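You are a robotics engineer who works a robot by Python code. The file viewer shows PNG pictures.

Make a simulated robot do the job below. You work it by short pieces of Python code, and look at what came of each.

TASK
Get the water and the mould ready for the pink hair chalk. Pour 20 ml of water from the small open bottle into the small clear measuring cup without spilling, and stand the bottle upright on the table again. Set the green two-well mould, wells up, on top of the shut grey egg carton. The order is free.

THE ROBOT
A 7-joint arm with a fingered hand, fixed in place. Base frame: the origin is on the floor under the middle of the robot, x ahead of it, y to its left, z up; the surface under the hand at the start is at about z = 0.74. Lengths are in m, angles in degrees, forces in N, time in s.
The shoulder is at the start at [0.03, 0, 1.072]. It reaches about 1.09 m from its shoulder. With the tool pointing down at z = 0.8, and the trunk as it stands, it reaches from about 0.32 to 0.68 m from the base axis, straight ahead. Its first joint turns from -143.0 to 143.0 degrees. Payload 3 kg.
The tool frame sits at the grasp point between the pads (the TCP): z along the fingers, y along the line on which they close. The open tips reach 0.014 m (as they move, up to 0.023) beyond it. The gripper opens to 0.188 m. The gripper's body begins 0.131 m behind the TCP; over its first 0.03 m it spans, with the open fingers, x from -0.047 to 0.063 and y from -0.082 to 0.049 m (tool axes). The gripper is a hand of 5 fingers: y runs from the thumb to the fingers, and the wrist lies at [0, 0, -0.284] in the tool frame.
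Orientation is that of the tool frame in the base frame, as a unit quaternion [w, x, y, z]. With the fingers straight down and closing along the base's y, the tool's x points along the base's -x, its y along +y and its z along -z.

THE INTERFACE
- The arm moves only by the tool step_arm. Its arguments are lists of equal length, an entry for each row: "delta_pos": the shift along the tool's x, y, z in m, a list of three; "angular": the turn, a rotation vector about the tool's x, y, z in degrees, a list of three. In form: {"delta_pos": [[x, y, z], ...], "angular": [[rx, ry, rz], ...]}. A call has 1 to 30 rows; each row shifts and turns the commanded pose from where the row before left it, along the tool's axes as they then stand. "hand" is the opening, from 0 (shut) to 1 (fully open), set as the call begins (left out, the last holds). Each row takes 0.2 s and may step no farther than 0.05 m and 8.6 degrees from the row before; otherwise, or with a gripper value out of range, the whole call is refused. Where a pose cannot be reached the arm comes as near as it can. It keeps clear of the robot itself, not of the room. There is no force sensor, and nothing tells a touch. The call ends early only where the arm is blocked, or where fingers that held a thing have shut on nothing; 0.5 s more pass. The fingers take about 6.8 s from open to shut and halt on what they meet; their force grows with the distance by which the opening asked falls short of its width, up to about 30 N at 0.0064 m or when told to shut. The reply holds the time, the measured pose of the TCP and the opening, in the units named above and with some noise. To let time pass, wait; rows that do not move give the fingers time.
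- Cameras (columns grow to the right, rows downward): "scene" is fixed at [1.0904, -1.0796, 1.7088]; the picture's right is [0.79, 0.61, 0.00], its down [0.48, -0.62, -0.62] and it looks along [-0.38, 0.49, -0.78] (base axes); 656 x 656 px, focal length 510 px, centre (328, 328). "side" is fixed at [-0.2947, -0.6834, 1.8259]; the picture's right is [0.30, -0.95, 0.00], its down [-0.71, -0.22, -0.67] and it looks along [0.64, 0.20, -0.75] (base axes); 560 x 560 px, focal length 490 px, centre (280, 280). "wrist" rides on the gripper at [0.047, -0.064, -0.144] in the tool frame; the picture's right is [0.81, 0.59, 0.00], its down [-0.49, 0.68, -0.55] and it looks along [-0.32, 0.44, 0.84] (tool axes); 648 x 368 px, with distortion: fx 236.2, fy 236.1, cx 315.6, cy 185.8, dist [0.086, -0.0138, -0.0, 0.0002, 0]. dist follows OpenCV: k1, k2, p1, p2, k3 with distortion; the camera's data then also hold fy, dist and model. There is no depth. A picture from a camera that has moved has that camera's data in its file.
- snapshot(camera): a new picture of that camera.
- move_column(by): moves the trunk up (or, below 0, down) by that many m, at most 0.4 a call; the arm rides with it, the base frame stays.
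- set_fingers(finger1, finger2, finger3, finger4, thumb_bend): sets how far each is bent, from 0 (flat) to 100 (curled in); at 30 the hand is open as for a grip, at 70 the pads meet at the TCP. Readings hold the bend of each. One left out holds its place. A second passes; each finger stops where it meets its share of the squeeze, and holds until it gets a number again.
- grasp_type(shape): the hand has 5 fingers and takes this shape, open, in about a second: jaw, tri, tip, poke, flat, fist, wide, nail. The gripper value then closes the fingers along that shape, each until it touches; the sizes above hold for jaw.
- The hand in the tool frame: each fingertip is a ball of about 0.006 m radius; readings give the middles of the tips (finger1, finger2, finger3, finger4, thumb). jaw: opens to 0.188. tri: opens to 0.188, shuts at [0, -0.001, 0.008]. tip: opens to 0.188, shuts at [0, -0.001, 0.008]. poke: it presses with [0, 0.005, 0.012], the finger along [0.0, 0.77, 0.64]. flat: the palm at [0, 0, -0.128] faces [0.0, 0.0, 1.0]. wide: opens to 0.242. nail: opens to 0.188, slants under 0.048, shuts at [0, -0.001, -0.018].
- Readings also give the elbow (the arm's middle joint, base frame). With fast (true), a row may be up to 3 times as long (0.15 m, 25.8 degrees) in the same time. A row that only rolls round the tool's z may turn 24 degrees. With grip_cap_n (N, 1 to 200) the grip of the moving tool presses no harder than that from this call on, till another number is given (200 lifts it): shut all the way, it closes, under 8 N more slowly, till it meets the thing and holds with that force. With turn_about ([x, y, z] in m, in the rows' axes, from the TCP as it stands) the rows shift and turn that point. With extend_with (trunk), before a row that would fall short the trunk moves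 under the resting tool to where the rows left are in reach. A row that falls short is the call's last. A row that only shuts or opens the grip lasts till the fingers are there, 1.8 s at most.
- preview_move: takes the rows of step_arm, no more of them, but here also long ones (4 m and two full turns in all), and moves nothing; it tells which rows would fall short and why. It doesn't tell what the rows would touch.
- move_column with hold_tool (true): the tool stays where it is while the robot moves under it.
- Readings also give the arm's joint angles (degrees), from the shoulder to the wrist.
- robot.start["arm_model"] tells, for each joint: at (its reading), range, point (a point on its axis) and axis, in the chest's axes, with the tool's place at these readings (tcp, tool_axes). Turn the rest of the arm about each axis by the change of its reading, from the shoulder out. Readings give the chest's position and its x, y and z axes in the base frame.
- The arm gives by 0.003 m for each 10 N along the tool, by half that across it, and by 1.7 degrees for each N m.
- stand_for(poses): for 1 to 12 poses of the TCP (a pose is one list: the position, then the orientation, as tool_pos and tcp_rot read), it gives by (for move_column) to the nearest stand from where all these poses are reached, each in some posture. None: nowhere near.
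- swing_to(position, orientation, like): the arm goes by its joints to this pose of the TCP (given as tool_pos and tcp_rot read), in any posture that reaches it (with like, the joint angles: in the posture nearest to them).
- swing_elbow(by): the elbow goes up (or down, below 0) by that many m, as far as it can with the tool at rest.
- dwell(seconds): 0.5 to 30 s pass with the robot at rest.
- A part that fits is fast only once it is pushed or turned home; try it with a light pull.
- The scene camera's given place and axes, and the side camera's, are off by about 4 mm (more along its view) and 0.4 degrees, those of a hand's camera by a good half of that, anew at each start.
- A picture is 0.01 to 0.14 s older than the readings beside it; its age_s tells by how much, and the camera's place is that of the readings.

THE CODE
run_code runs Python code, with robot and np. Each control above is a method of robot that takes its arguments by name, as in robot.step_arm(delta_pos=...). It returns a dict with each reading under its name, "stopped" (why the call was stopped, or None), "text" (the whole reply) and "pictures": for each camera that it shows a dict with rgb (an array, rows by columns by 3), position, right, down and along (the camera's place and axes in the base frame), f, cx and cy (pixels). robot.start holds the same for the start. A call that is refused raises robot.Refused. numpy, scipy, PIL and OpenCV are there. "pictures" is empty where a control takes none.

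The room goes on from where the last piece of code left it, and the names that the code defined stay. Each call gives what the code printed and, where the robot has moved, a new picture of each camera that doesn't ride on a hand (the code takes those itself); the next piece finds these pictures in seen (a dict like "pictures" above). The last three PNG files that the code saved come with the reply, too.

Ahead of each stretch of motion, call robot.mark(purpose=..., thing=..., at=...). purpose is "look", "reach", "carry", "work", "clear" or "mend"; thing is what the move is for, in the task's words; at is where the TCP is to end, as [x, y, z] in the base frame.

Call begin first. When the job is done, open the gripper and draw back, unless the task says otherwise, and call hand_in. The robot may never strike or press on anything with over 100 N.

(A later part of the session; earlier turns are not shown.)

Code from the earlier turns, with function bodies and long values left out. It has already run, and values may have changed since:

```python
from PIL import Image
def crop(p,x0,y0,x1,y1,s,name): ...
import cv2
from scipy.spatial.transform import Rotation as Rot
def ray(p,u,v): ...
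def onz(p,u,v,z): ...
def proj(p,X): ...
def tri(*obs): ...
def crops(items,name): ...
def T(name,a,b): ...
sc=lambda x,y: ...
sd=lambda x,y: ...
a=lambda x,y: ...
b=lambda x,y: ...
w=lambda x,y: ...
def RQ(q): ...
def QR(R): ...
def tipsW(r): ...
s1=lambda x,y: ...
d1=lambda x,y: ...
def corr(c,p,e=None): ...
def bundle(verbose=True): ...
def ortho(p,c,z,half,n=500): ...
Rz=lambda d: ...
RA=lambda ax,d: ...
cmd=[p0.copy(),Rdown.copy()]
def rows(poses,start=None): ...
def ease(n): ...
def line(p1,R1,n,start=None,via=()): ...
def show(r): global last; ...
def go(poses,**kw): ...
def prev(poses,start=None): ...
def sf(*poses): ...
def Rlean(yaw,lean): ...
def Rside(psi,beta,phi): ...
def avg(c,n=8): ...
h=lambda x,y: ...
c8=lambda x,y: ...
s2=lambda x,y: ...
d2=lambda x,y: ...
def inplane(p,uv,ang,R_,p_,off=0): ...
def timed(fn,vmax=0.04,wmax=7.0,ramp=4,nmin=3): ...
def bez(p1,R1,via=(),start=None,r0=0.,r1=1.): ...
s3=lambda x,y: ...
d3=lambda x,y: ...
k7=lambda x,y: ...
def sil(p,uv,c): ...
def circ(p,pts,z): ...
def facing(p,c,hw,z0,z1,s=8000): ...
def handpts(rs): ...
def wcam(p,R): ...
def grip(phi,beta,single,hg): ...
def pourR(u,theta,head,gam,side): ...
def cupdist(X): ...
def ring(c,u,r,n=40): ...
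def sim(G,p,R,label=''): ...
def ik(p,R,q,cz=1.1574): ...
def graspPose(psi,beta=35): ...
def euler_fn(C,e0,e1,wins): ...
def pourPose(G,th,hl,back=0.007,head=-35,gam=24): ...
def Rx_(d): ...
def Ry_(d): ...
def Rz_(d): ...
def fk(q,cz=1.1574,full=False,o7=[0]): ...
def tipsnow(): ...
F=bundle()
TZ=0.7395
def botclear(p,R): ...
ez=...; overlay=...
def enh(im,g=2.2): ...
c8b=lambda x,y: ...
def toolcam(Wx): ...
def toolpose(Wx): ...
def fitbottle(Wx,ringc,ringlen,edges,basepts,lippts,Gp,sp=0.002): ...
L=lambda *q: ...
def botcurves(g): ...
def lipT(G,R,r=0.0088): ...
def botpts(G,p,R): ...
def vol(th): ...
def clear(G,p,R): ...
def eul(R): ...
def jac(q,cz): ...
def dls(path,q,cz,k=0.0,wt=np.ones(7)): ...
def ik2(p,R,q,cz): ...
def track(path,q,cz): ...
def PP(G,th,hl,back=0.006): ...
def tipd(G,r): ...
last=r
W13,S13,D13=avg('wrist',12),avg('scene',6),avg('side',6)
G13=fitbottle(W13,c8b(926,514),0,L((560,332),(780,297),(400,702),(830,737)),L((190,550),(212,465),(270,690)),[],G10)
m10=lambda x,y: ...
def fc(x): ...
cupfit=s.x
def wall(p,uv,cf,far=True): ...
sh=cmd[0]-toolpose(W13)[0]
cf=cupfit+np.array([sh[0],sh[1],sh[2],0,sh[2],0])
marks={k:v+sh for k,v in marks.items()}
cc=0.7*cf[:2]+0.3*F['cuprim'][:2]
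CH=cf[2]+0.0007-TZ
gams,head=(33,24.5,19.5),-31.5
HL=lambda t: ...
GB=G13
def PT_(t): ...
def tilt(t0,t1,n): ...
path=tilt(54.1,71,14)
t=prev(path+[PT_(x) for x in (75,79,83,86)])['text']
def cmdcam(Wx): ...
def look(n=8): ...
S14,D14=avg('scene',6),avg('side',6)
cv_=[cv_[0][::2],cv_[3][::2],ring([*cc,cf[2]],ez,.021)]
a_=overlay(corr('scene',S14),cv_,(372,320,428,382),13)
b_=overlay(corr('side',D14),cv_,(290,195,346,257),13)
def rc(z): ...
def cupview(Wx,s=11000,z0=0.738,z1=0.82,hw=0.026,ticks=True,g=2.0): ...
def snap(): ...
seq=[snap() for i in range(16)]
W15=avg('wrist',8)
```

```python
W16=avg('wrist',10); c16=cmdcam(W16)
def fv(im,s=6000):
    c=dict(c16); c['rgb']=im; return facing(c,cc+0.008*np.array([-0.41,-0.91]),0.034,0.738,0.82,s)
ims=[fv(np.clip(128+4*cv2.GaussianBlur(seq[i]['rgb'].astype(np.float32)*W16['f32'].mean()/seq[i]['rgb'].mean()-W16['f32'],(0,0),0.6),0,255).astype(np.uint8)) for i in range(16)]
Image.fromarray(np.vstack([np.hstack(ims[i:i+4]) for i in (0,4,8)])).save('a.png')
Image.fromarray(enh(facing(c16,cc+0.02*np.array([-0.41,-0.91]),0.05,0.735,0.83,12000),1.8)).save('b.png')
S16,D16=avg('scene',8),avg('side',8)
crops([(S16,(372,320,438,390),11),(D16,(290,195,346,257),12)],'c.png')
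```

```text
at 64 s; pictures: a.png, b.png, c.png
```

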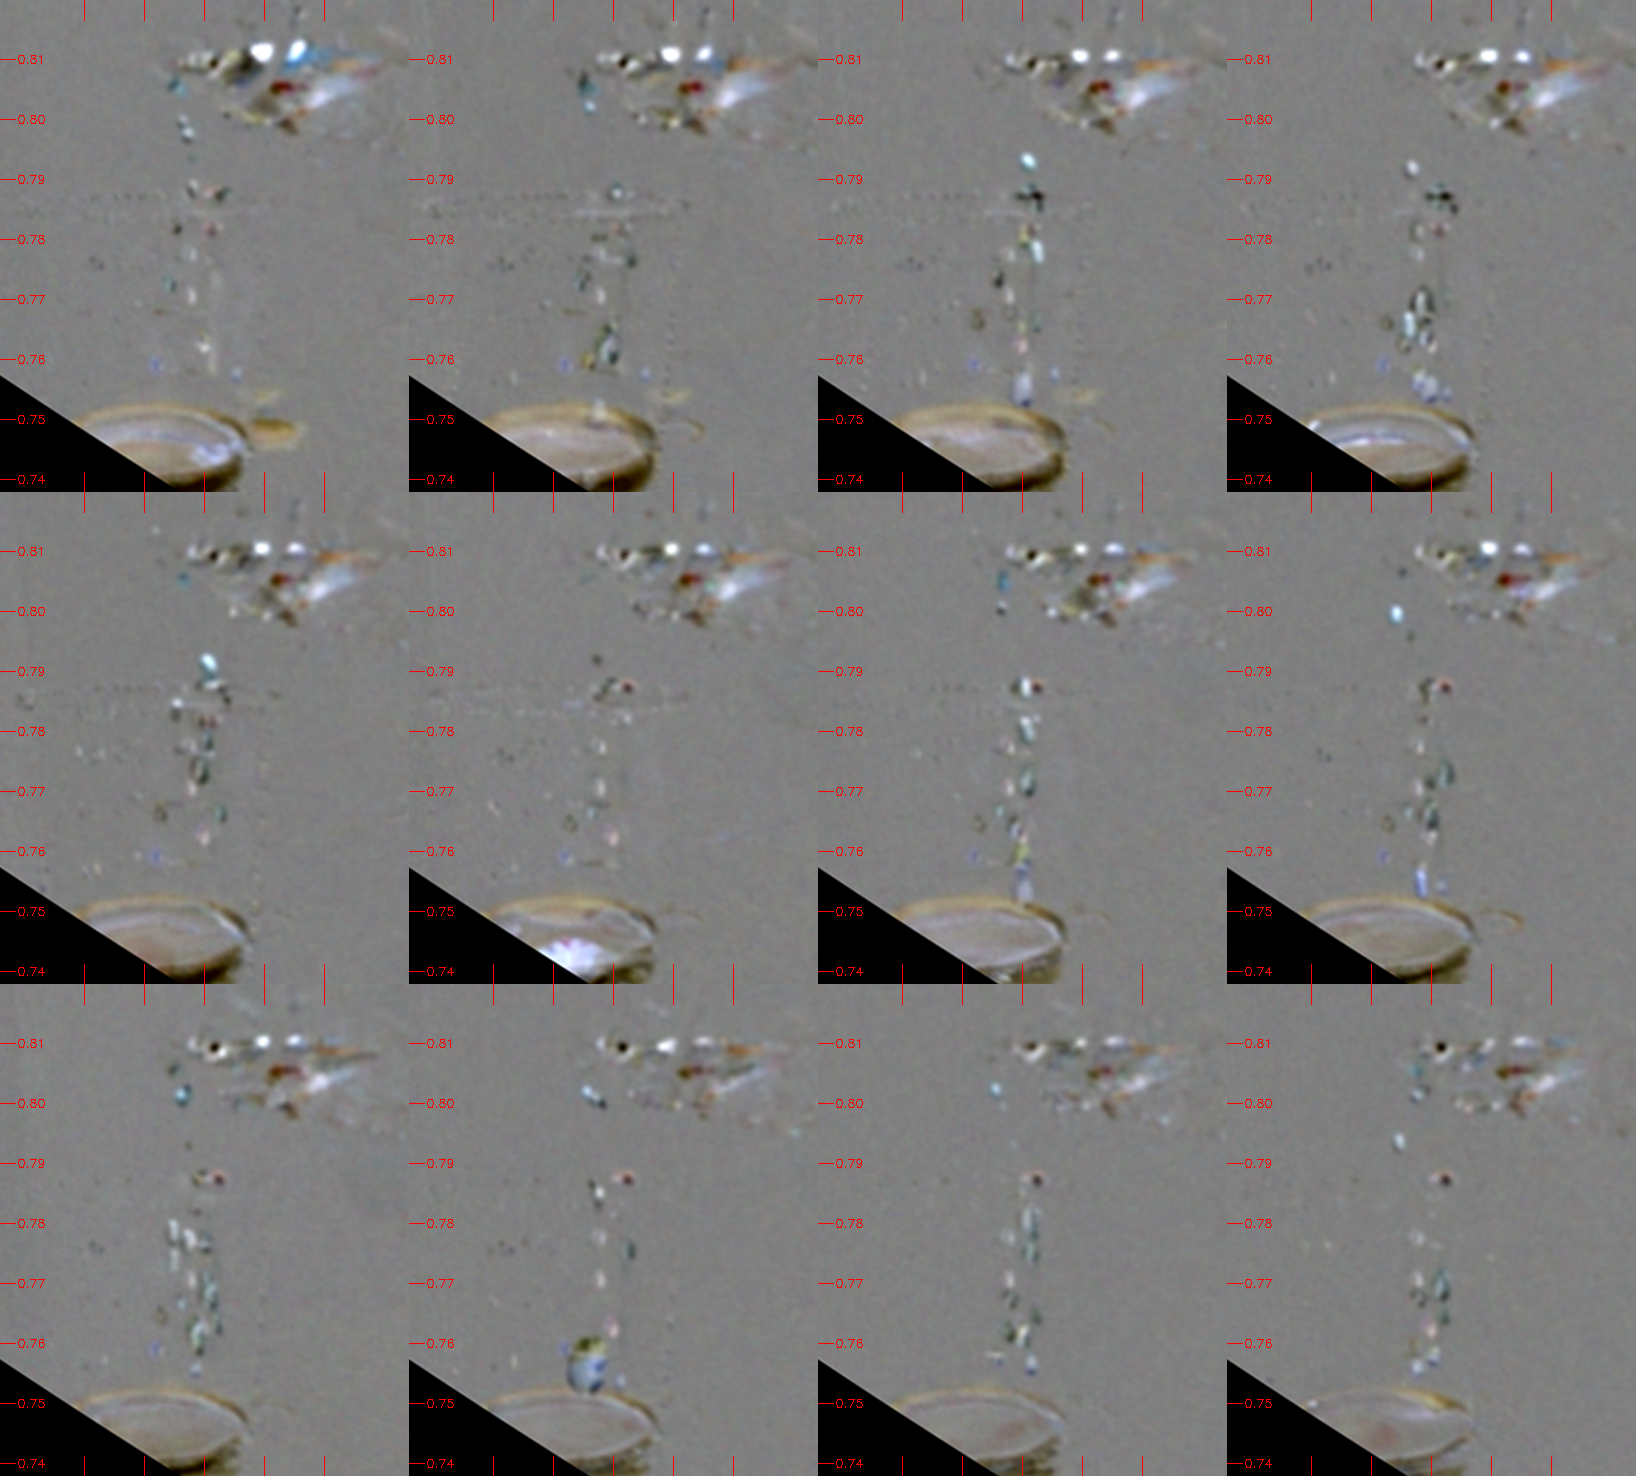

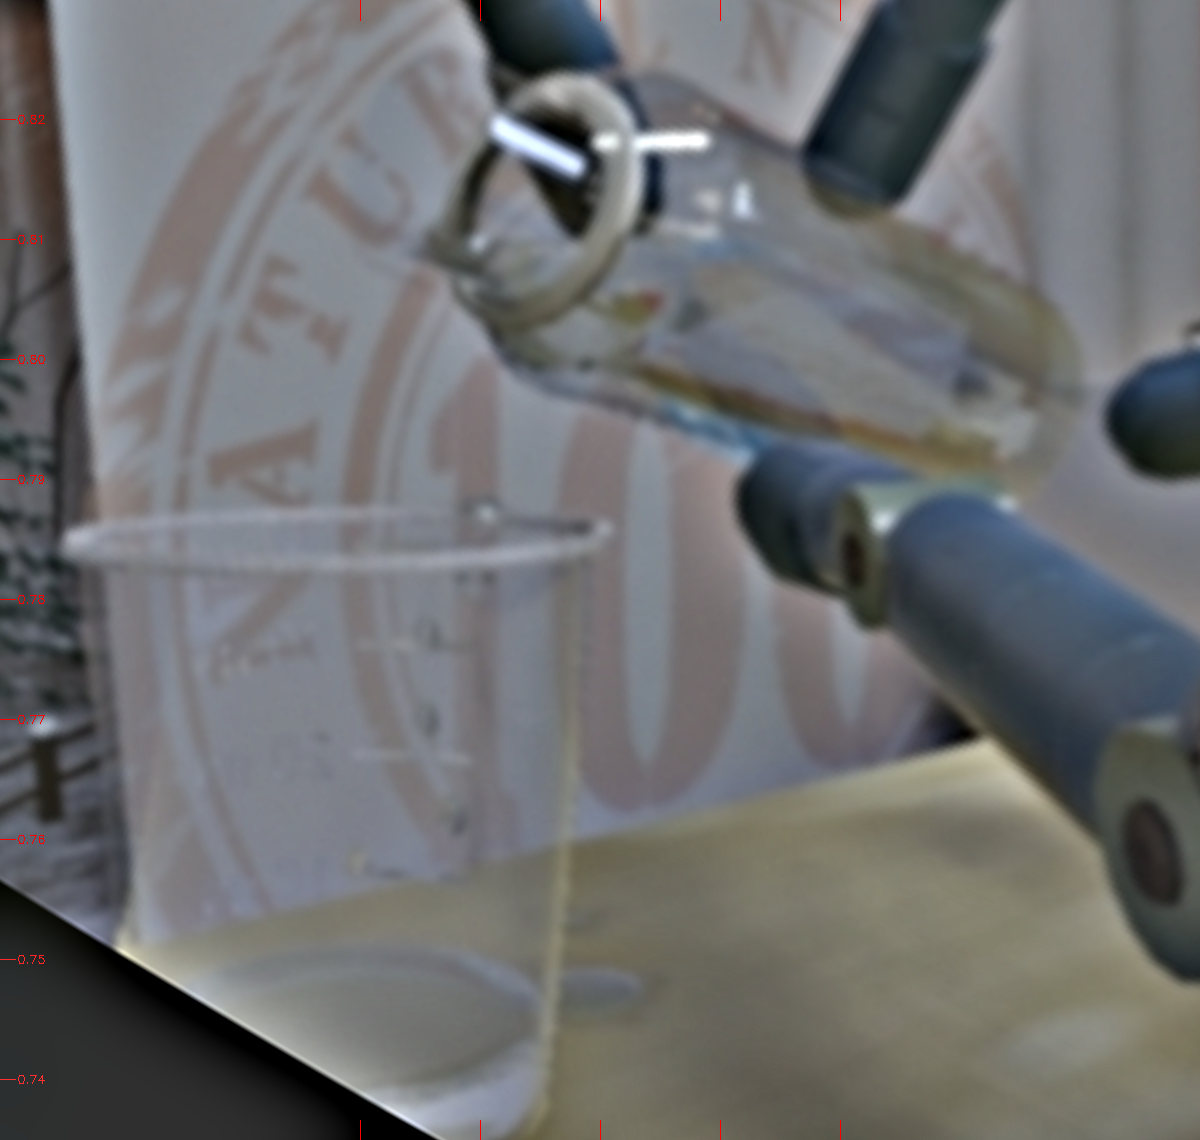

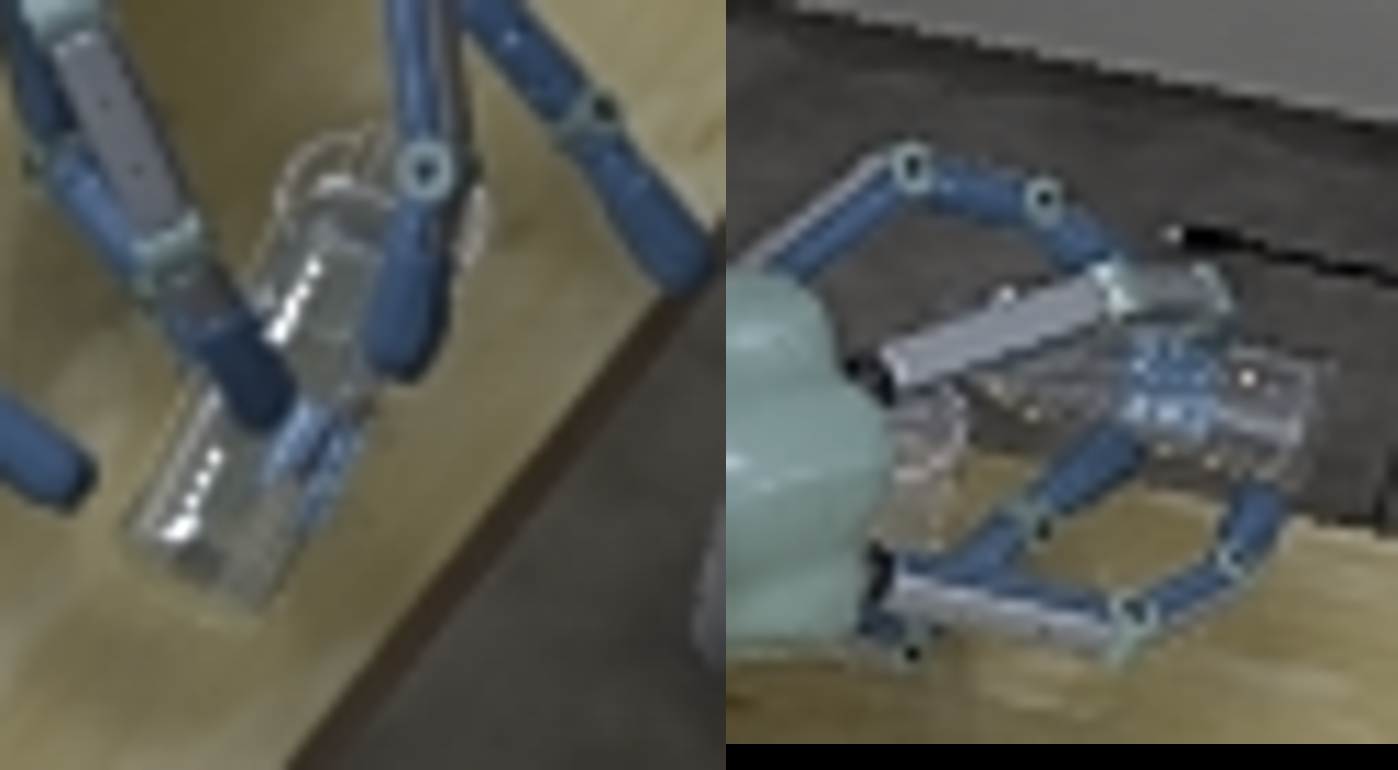

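```python
print(c16['position'],pourR(GB['u'],78,head,21.6,1)[1],pourR(GB['u'],84,head,19.5,1)[1])
HL=lambda t:float(np.interp(t,[54,62,68,74,78,82],[.072,.053,.036,.025,.0225,.022]))
def PT_(t): return PP(GB,t,HL(t),back=-0.006)
for t in (78,80,82,84,86): print(t,clear(GB,*PT_(t)))
p1_=line(*PT_(78),7); path=p1_+[PT_(78+3*s) for s in ease(10)]
t=prev(path+[PT_(84),PT_(86)])['text']; print(t)
if t.startswith('every'):
    robot.mark(purpose='work',thing='small open bottle',at=[float(v) for v in PT_(83.5)[0]])
    go(path); TH=81
    seq=[snap() for i in range(8)]
    Image.fromarray(np.vstack([np.hstack([cupview(seq[i+j],s=8000) for i in range(4)]) for j in (0,4)])).save('a.png')
```

```text
[ 0.7005 -0.3612  0.7973] 101.11734074219979 103.030137768338
78 [29. 15. 10. 18.  8.]
80 [28. 12. 10. 19.  9.]
82 [27. 10. 11. 20. 10.]
84 [26.  8. 12. 21. 11.]
86 [26.  5. 13. 24. 12.]
every row is in reach
fingertips at the last pose, as now bent (base frame): [[0.847, -0.373, 0.752], [0.836, -0.458, 0.824], [0.823, -0.484, 0.833], [0.796, -0.51, 0.808], [0.813, -0.472, 0.793]]
t 67.4 stopped None pos [0.8126, -0.4672, 0.8081] err [ 0.0011 -0.0008  0.0011] aerr [-0.36  0.09 -0.19] open 0.0981 
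 bend [19.0, 62.0, 61.0, 53.0, 65.0] tips [[0.1113, -0.0358, 0.0001], [0.0155, 0.0199, 0.0084], [-0.0153, 0.022, 0.0094], [-0.044, -0.0136, 0.0078], [0.0002, -0.018, 0.0082]] 
 q [33.2, 32.5, -1.9, 6.1, 11.8, -3.9, -20.4] trunk [-0.05, 0.44] elbow [0.4049, -0.2275, 1.0217]
at 70 s; pictures: scene, side, a.png
```

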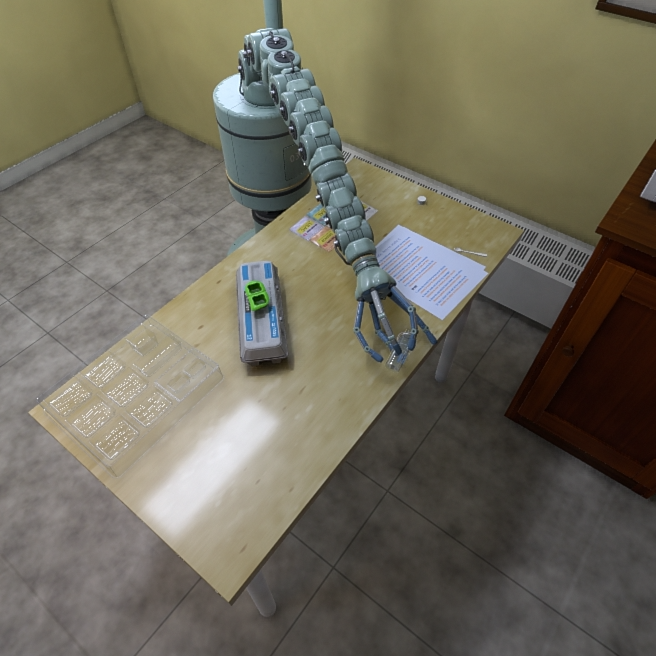

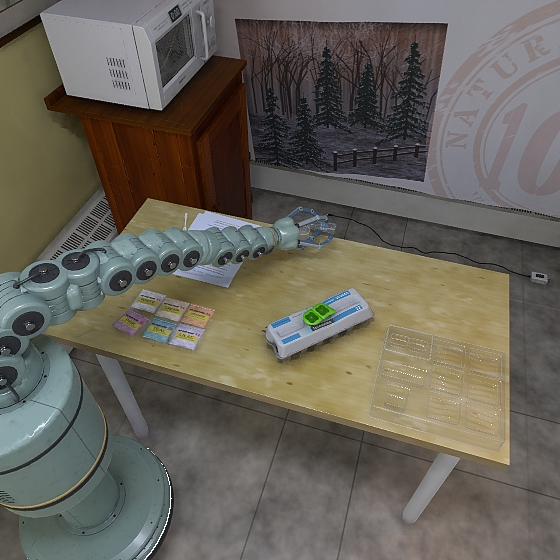

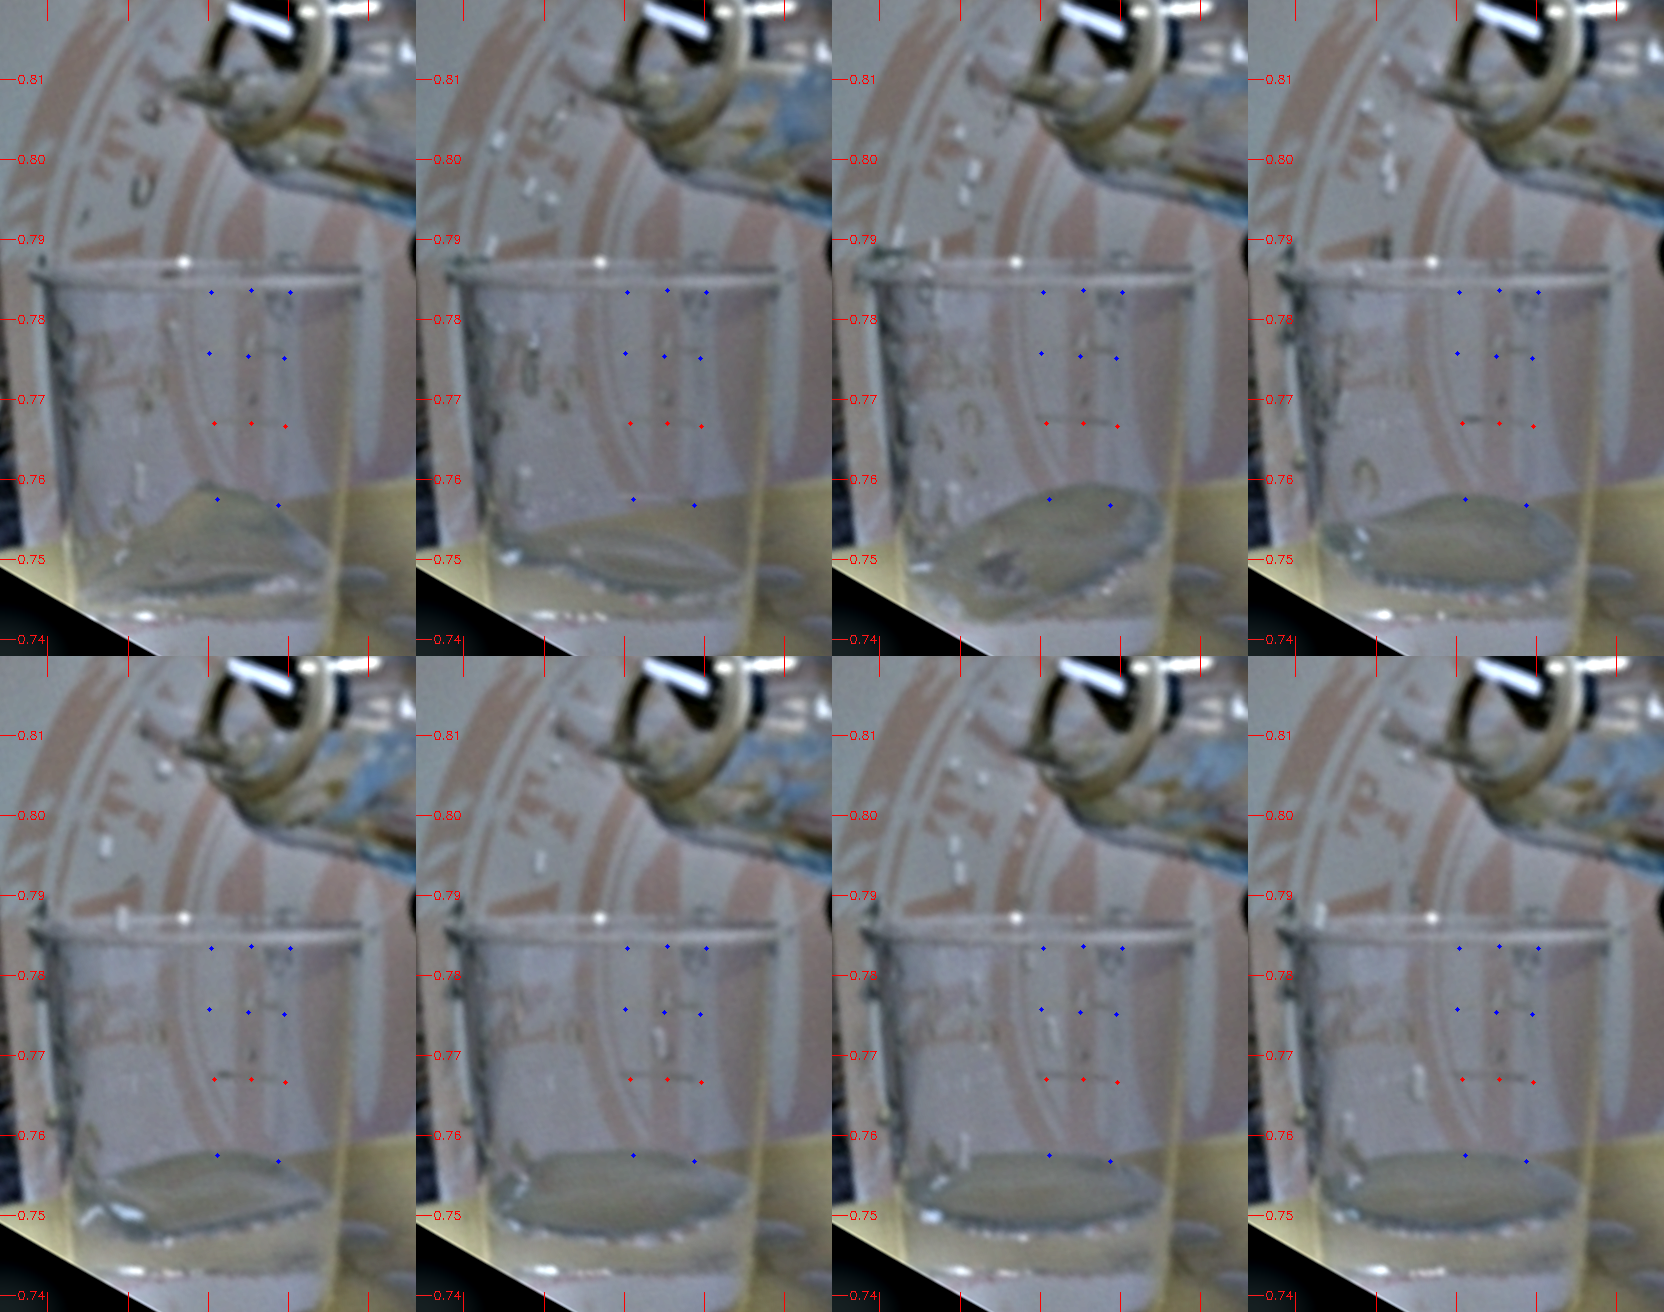

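```python
HL=lambda t:float(np.interp(t,[54,62,68,74,78,82],[.072,.053,.036,.023,.0185,.018]))
def PT_(t): return PP(GB,t,HL(t),back=0.0025)
go(line(*PT_(80.5),5)); TH=80.5
seq=[snap() for i in range(8)]
Image.fromarray(np.vstack([np.hstack([cupview(seq[i+j],s=8000) for i in range(4)]) for j in (0,4)])).save('a.png')
W17=avg('wrist',8); c17=cmdcam(W17)
Image.fromarray(enh(facing(c17,cc,0.05,0.73,0.82,12000),1.8)).save('b.png')
S17,D17=avg('scene',8),avg('side',4)
crops([(S16,(380,310,440,380),11),(S17,(380,310,440,380),11)],'c.png')
for t in (80,82,84,86): print(t,clear(GB,*PT_(t)))
```

```text
t 72.8 stopped None pos [0.8139, -0.4759, 0.8027] err [ 0.0008 -0.0012  0.0001] aerr [-0.39 -0.04 -0.1 ] open 0.0981 
 bend [19.0, 62.0, 61.0, 53.0, 65.0] tips [[0.1113, -0.0358, 0.0001], [0.0155, 0.0199, 0.0084], [-0.0153, 0.022, 0.0094], [-0.044, -0.0136, 0.0078], [0.0002, -0.018, 0.0082]] 
 q [34.2, 33.5, -2.1, 4.6, 11.4, -2.9, -20.1] trunk [-0.05, 0.44] elbow [0.4019, -0.2281, 1.0089]
80 [20.  8. 17. 15.  7.]
82 [19.  6. 18. 16.  8.]
84 [19.  4. 19. 17.  9.]
86 [18.  1. 20. 20.  9.]
at 76 s; pictures: scene, side, a.png, b.png, c.png
```

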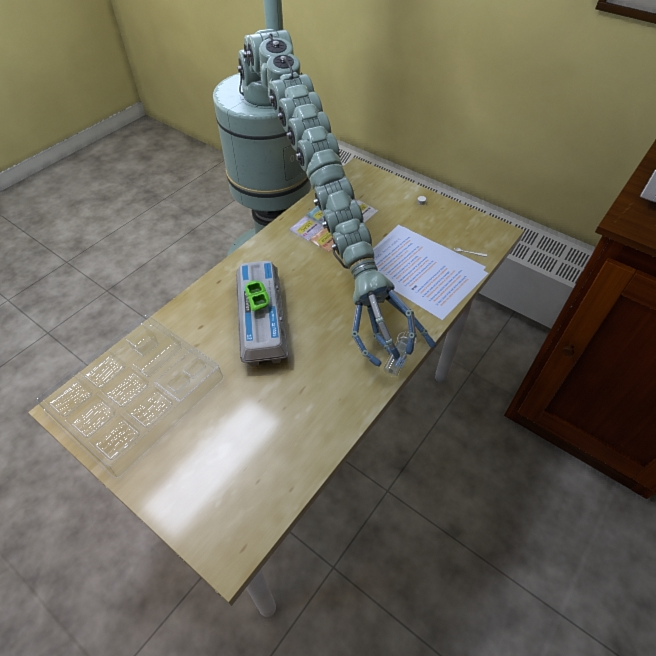

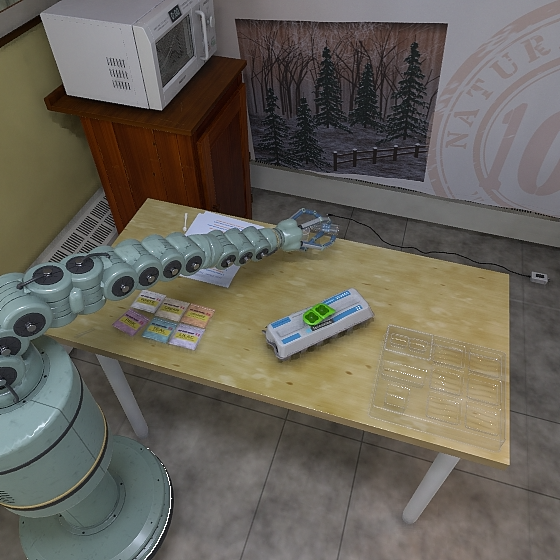

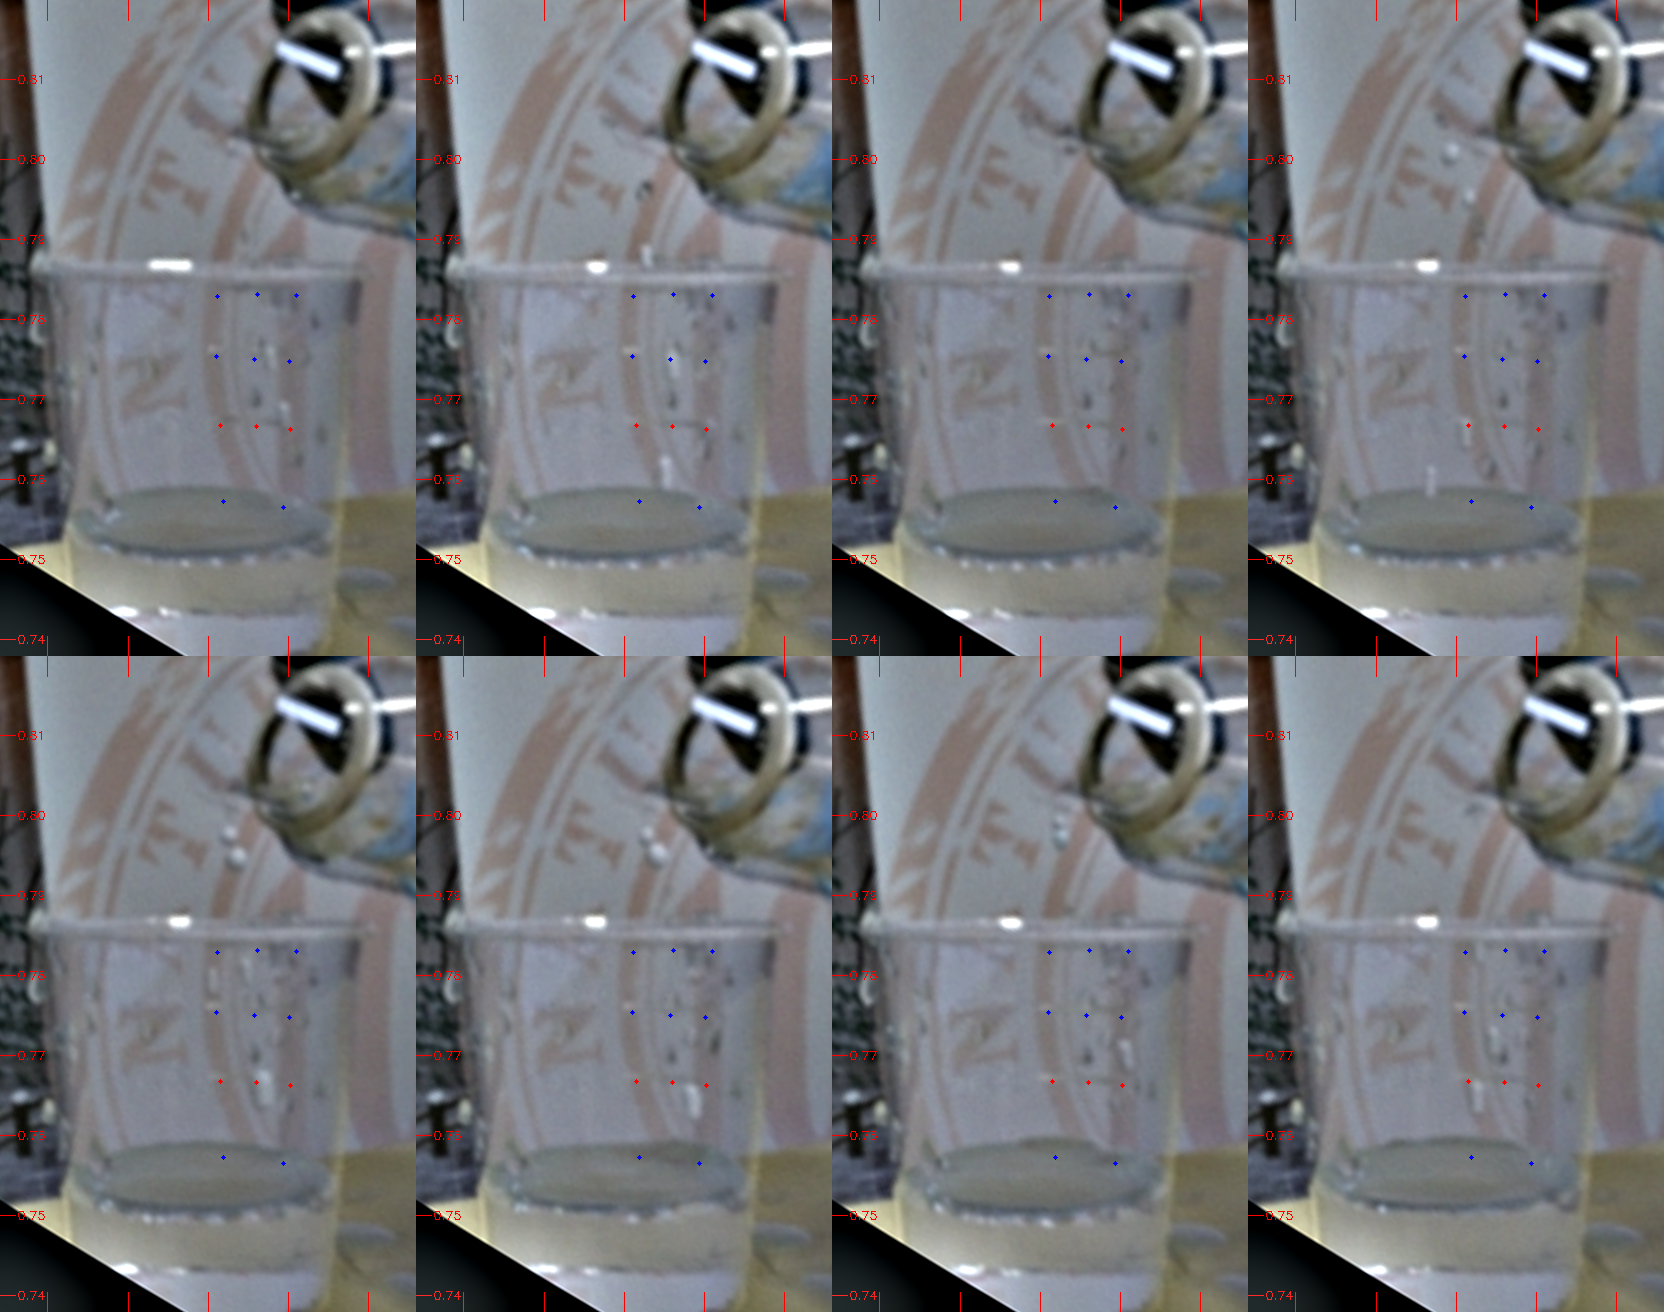

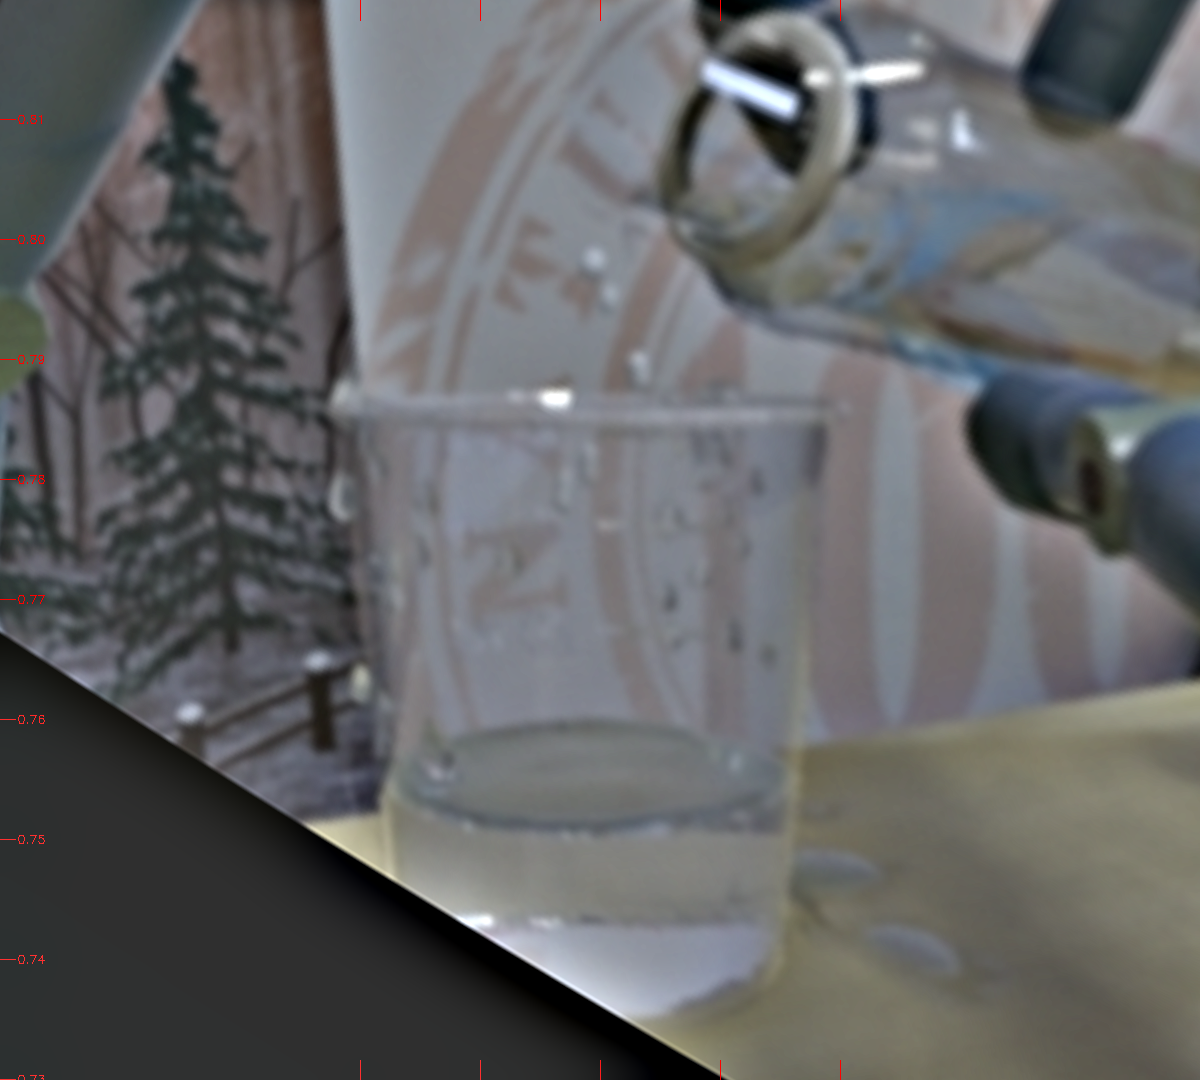

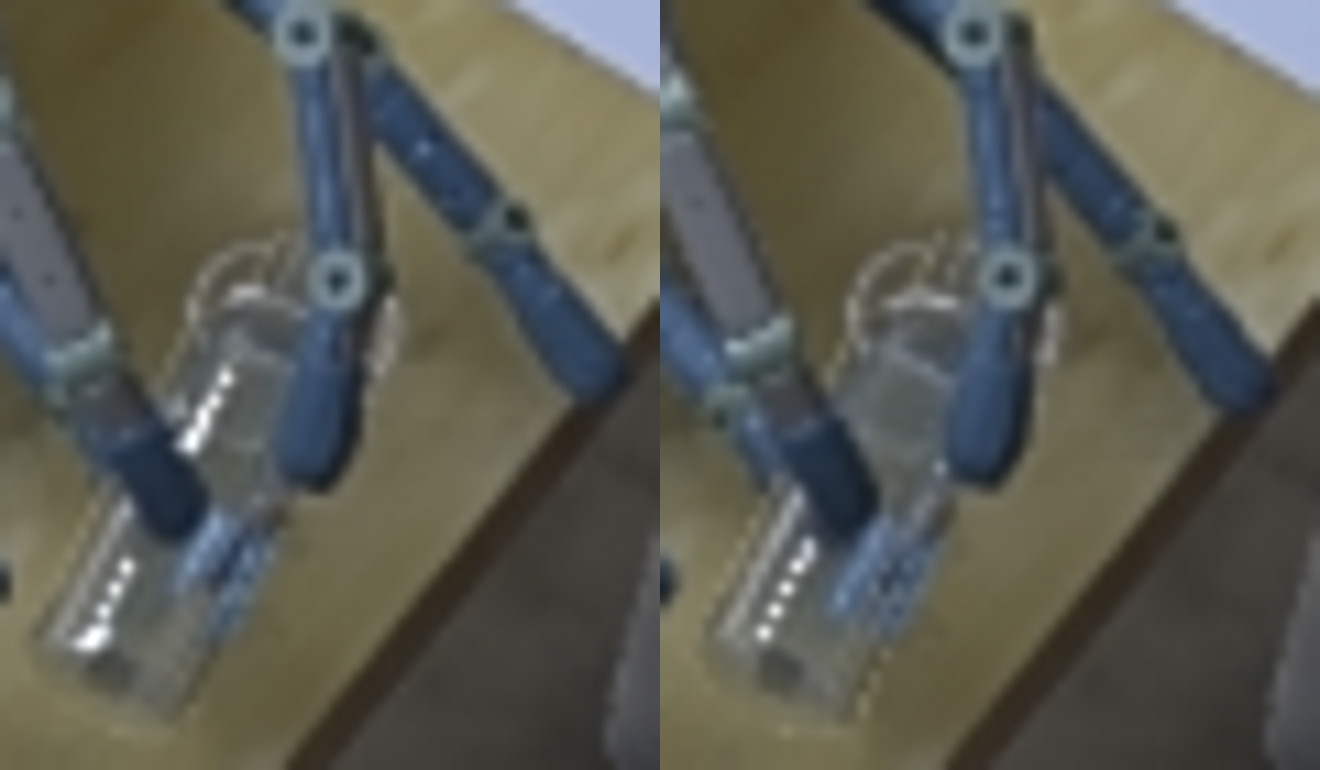

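```python
def PT_(t): return PP(GB,t,HL(t),back=0.0018)
go(tilt(80.5,82.8,16)); TH=82.8
seq=[snap() for i in range(12)]
Image.fromarray(np.vstack([np.hstack([cupview(seq[i],s=8000) for i in js]) for js in ((0,1,2,3),(5,7,9,11))])).save('a.png')
```

```text
t 78.9 stopped None pos [0.8148, -0.4752, 0.8057] err [ 0.0012 -0.0013  0.0012] aerr [ 0.25 -0.27 -0.06] open 0.0981 
 bend [19.0, 62.0, 61.0, 53.0, 65.0] tips [[0.1113, -0.0358, 0.0001], [0.0155, 0.0199, 0.0084], [-0.0153, 0.022, 0.0094], [-0.044, -0.0136, 0.0078], [0.0002, -0.018, 0.0082]] 
 q [34.3, 33.6, -2.2, 4.6, 10.2, -3.1, -21.0] trunk [-0.05, 0.44] elbow [0.4019, -0.2281, 1.0089]
at 83 s; pictures: scene, side, a.png
```

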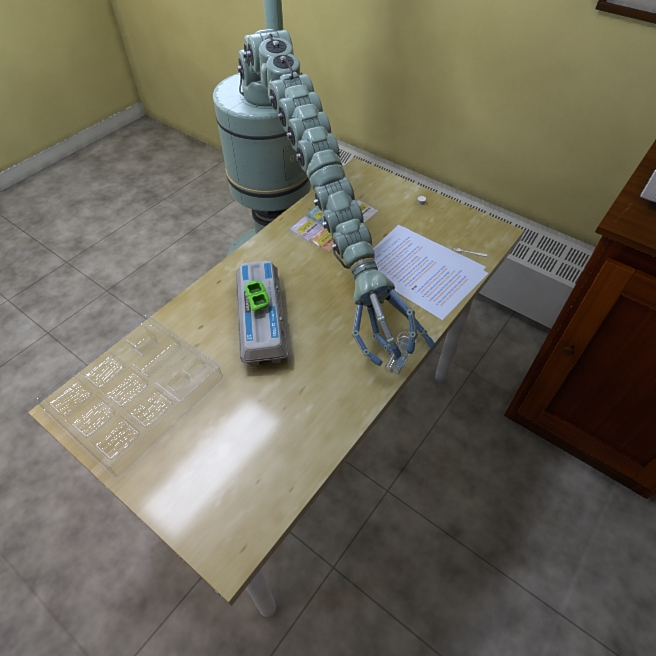

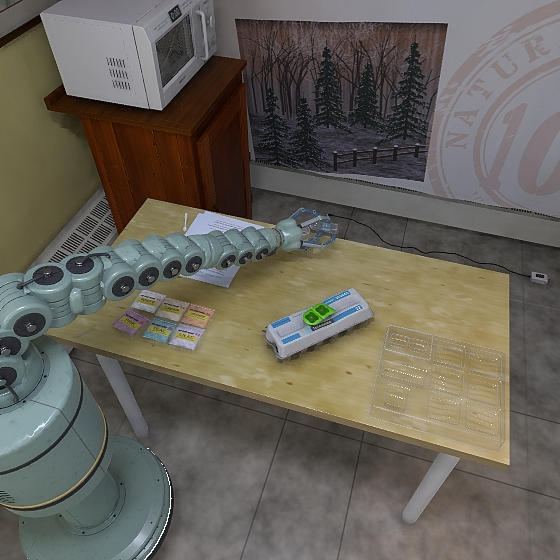

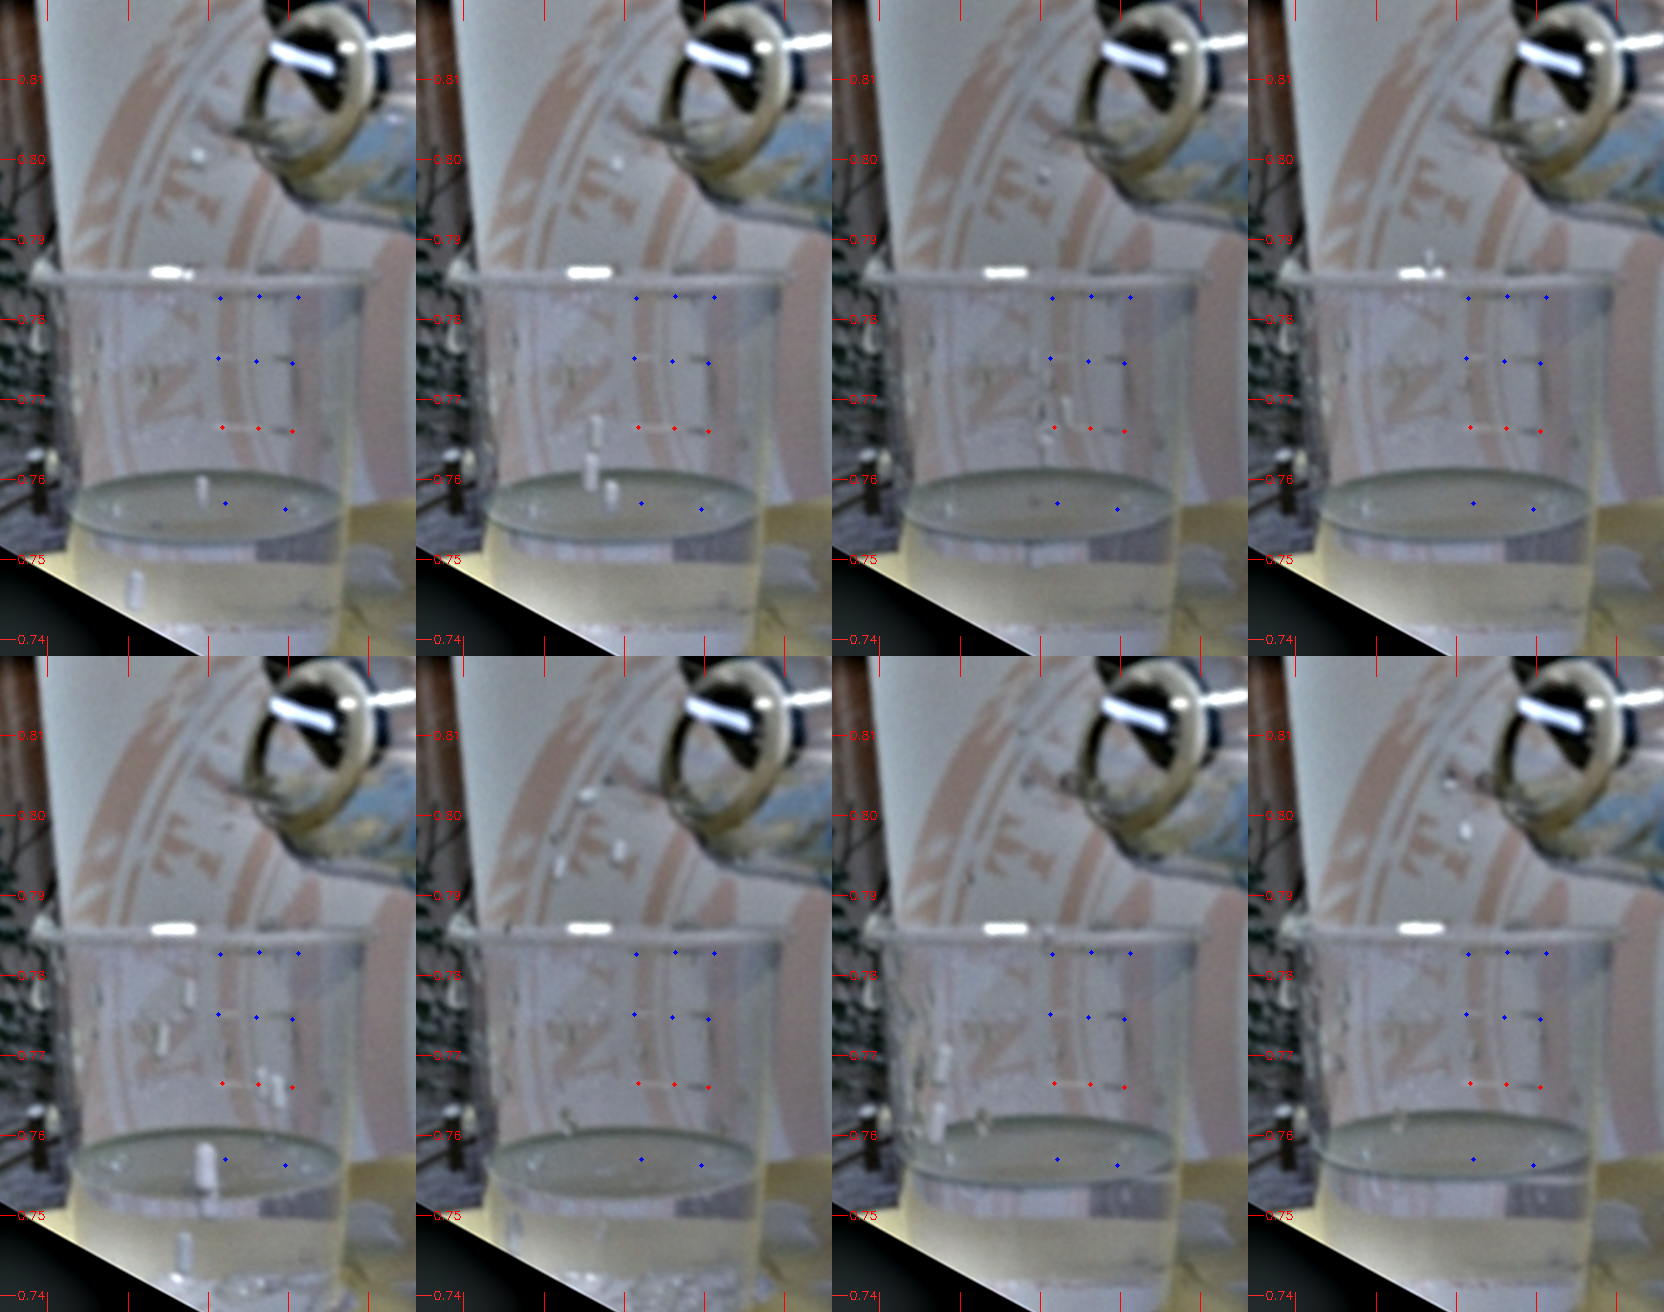

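```python
seq2=[snap() for i in range(4)]
Image.fromarray(np.hstack([cupview(x,s=8000) for x in seq2])).save('a.png')
def med(sq):
    q=dict(sq[-1]); q['rgb']=np.median([x['rgb'] for x in sq],0).astype(np.uint8); return q
Image.fromarray(np.vstack([enh(facing(cmdcam(med(x)),cc,0.06,0.728,0.775,11000),1.8) for x in (seq[:4],seq[8:],seq2)])).save('b.png')
```

```text
at 85 s; pictures: a.png, b.png
```

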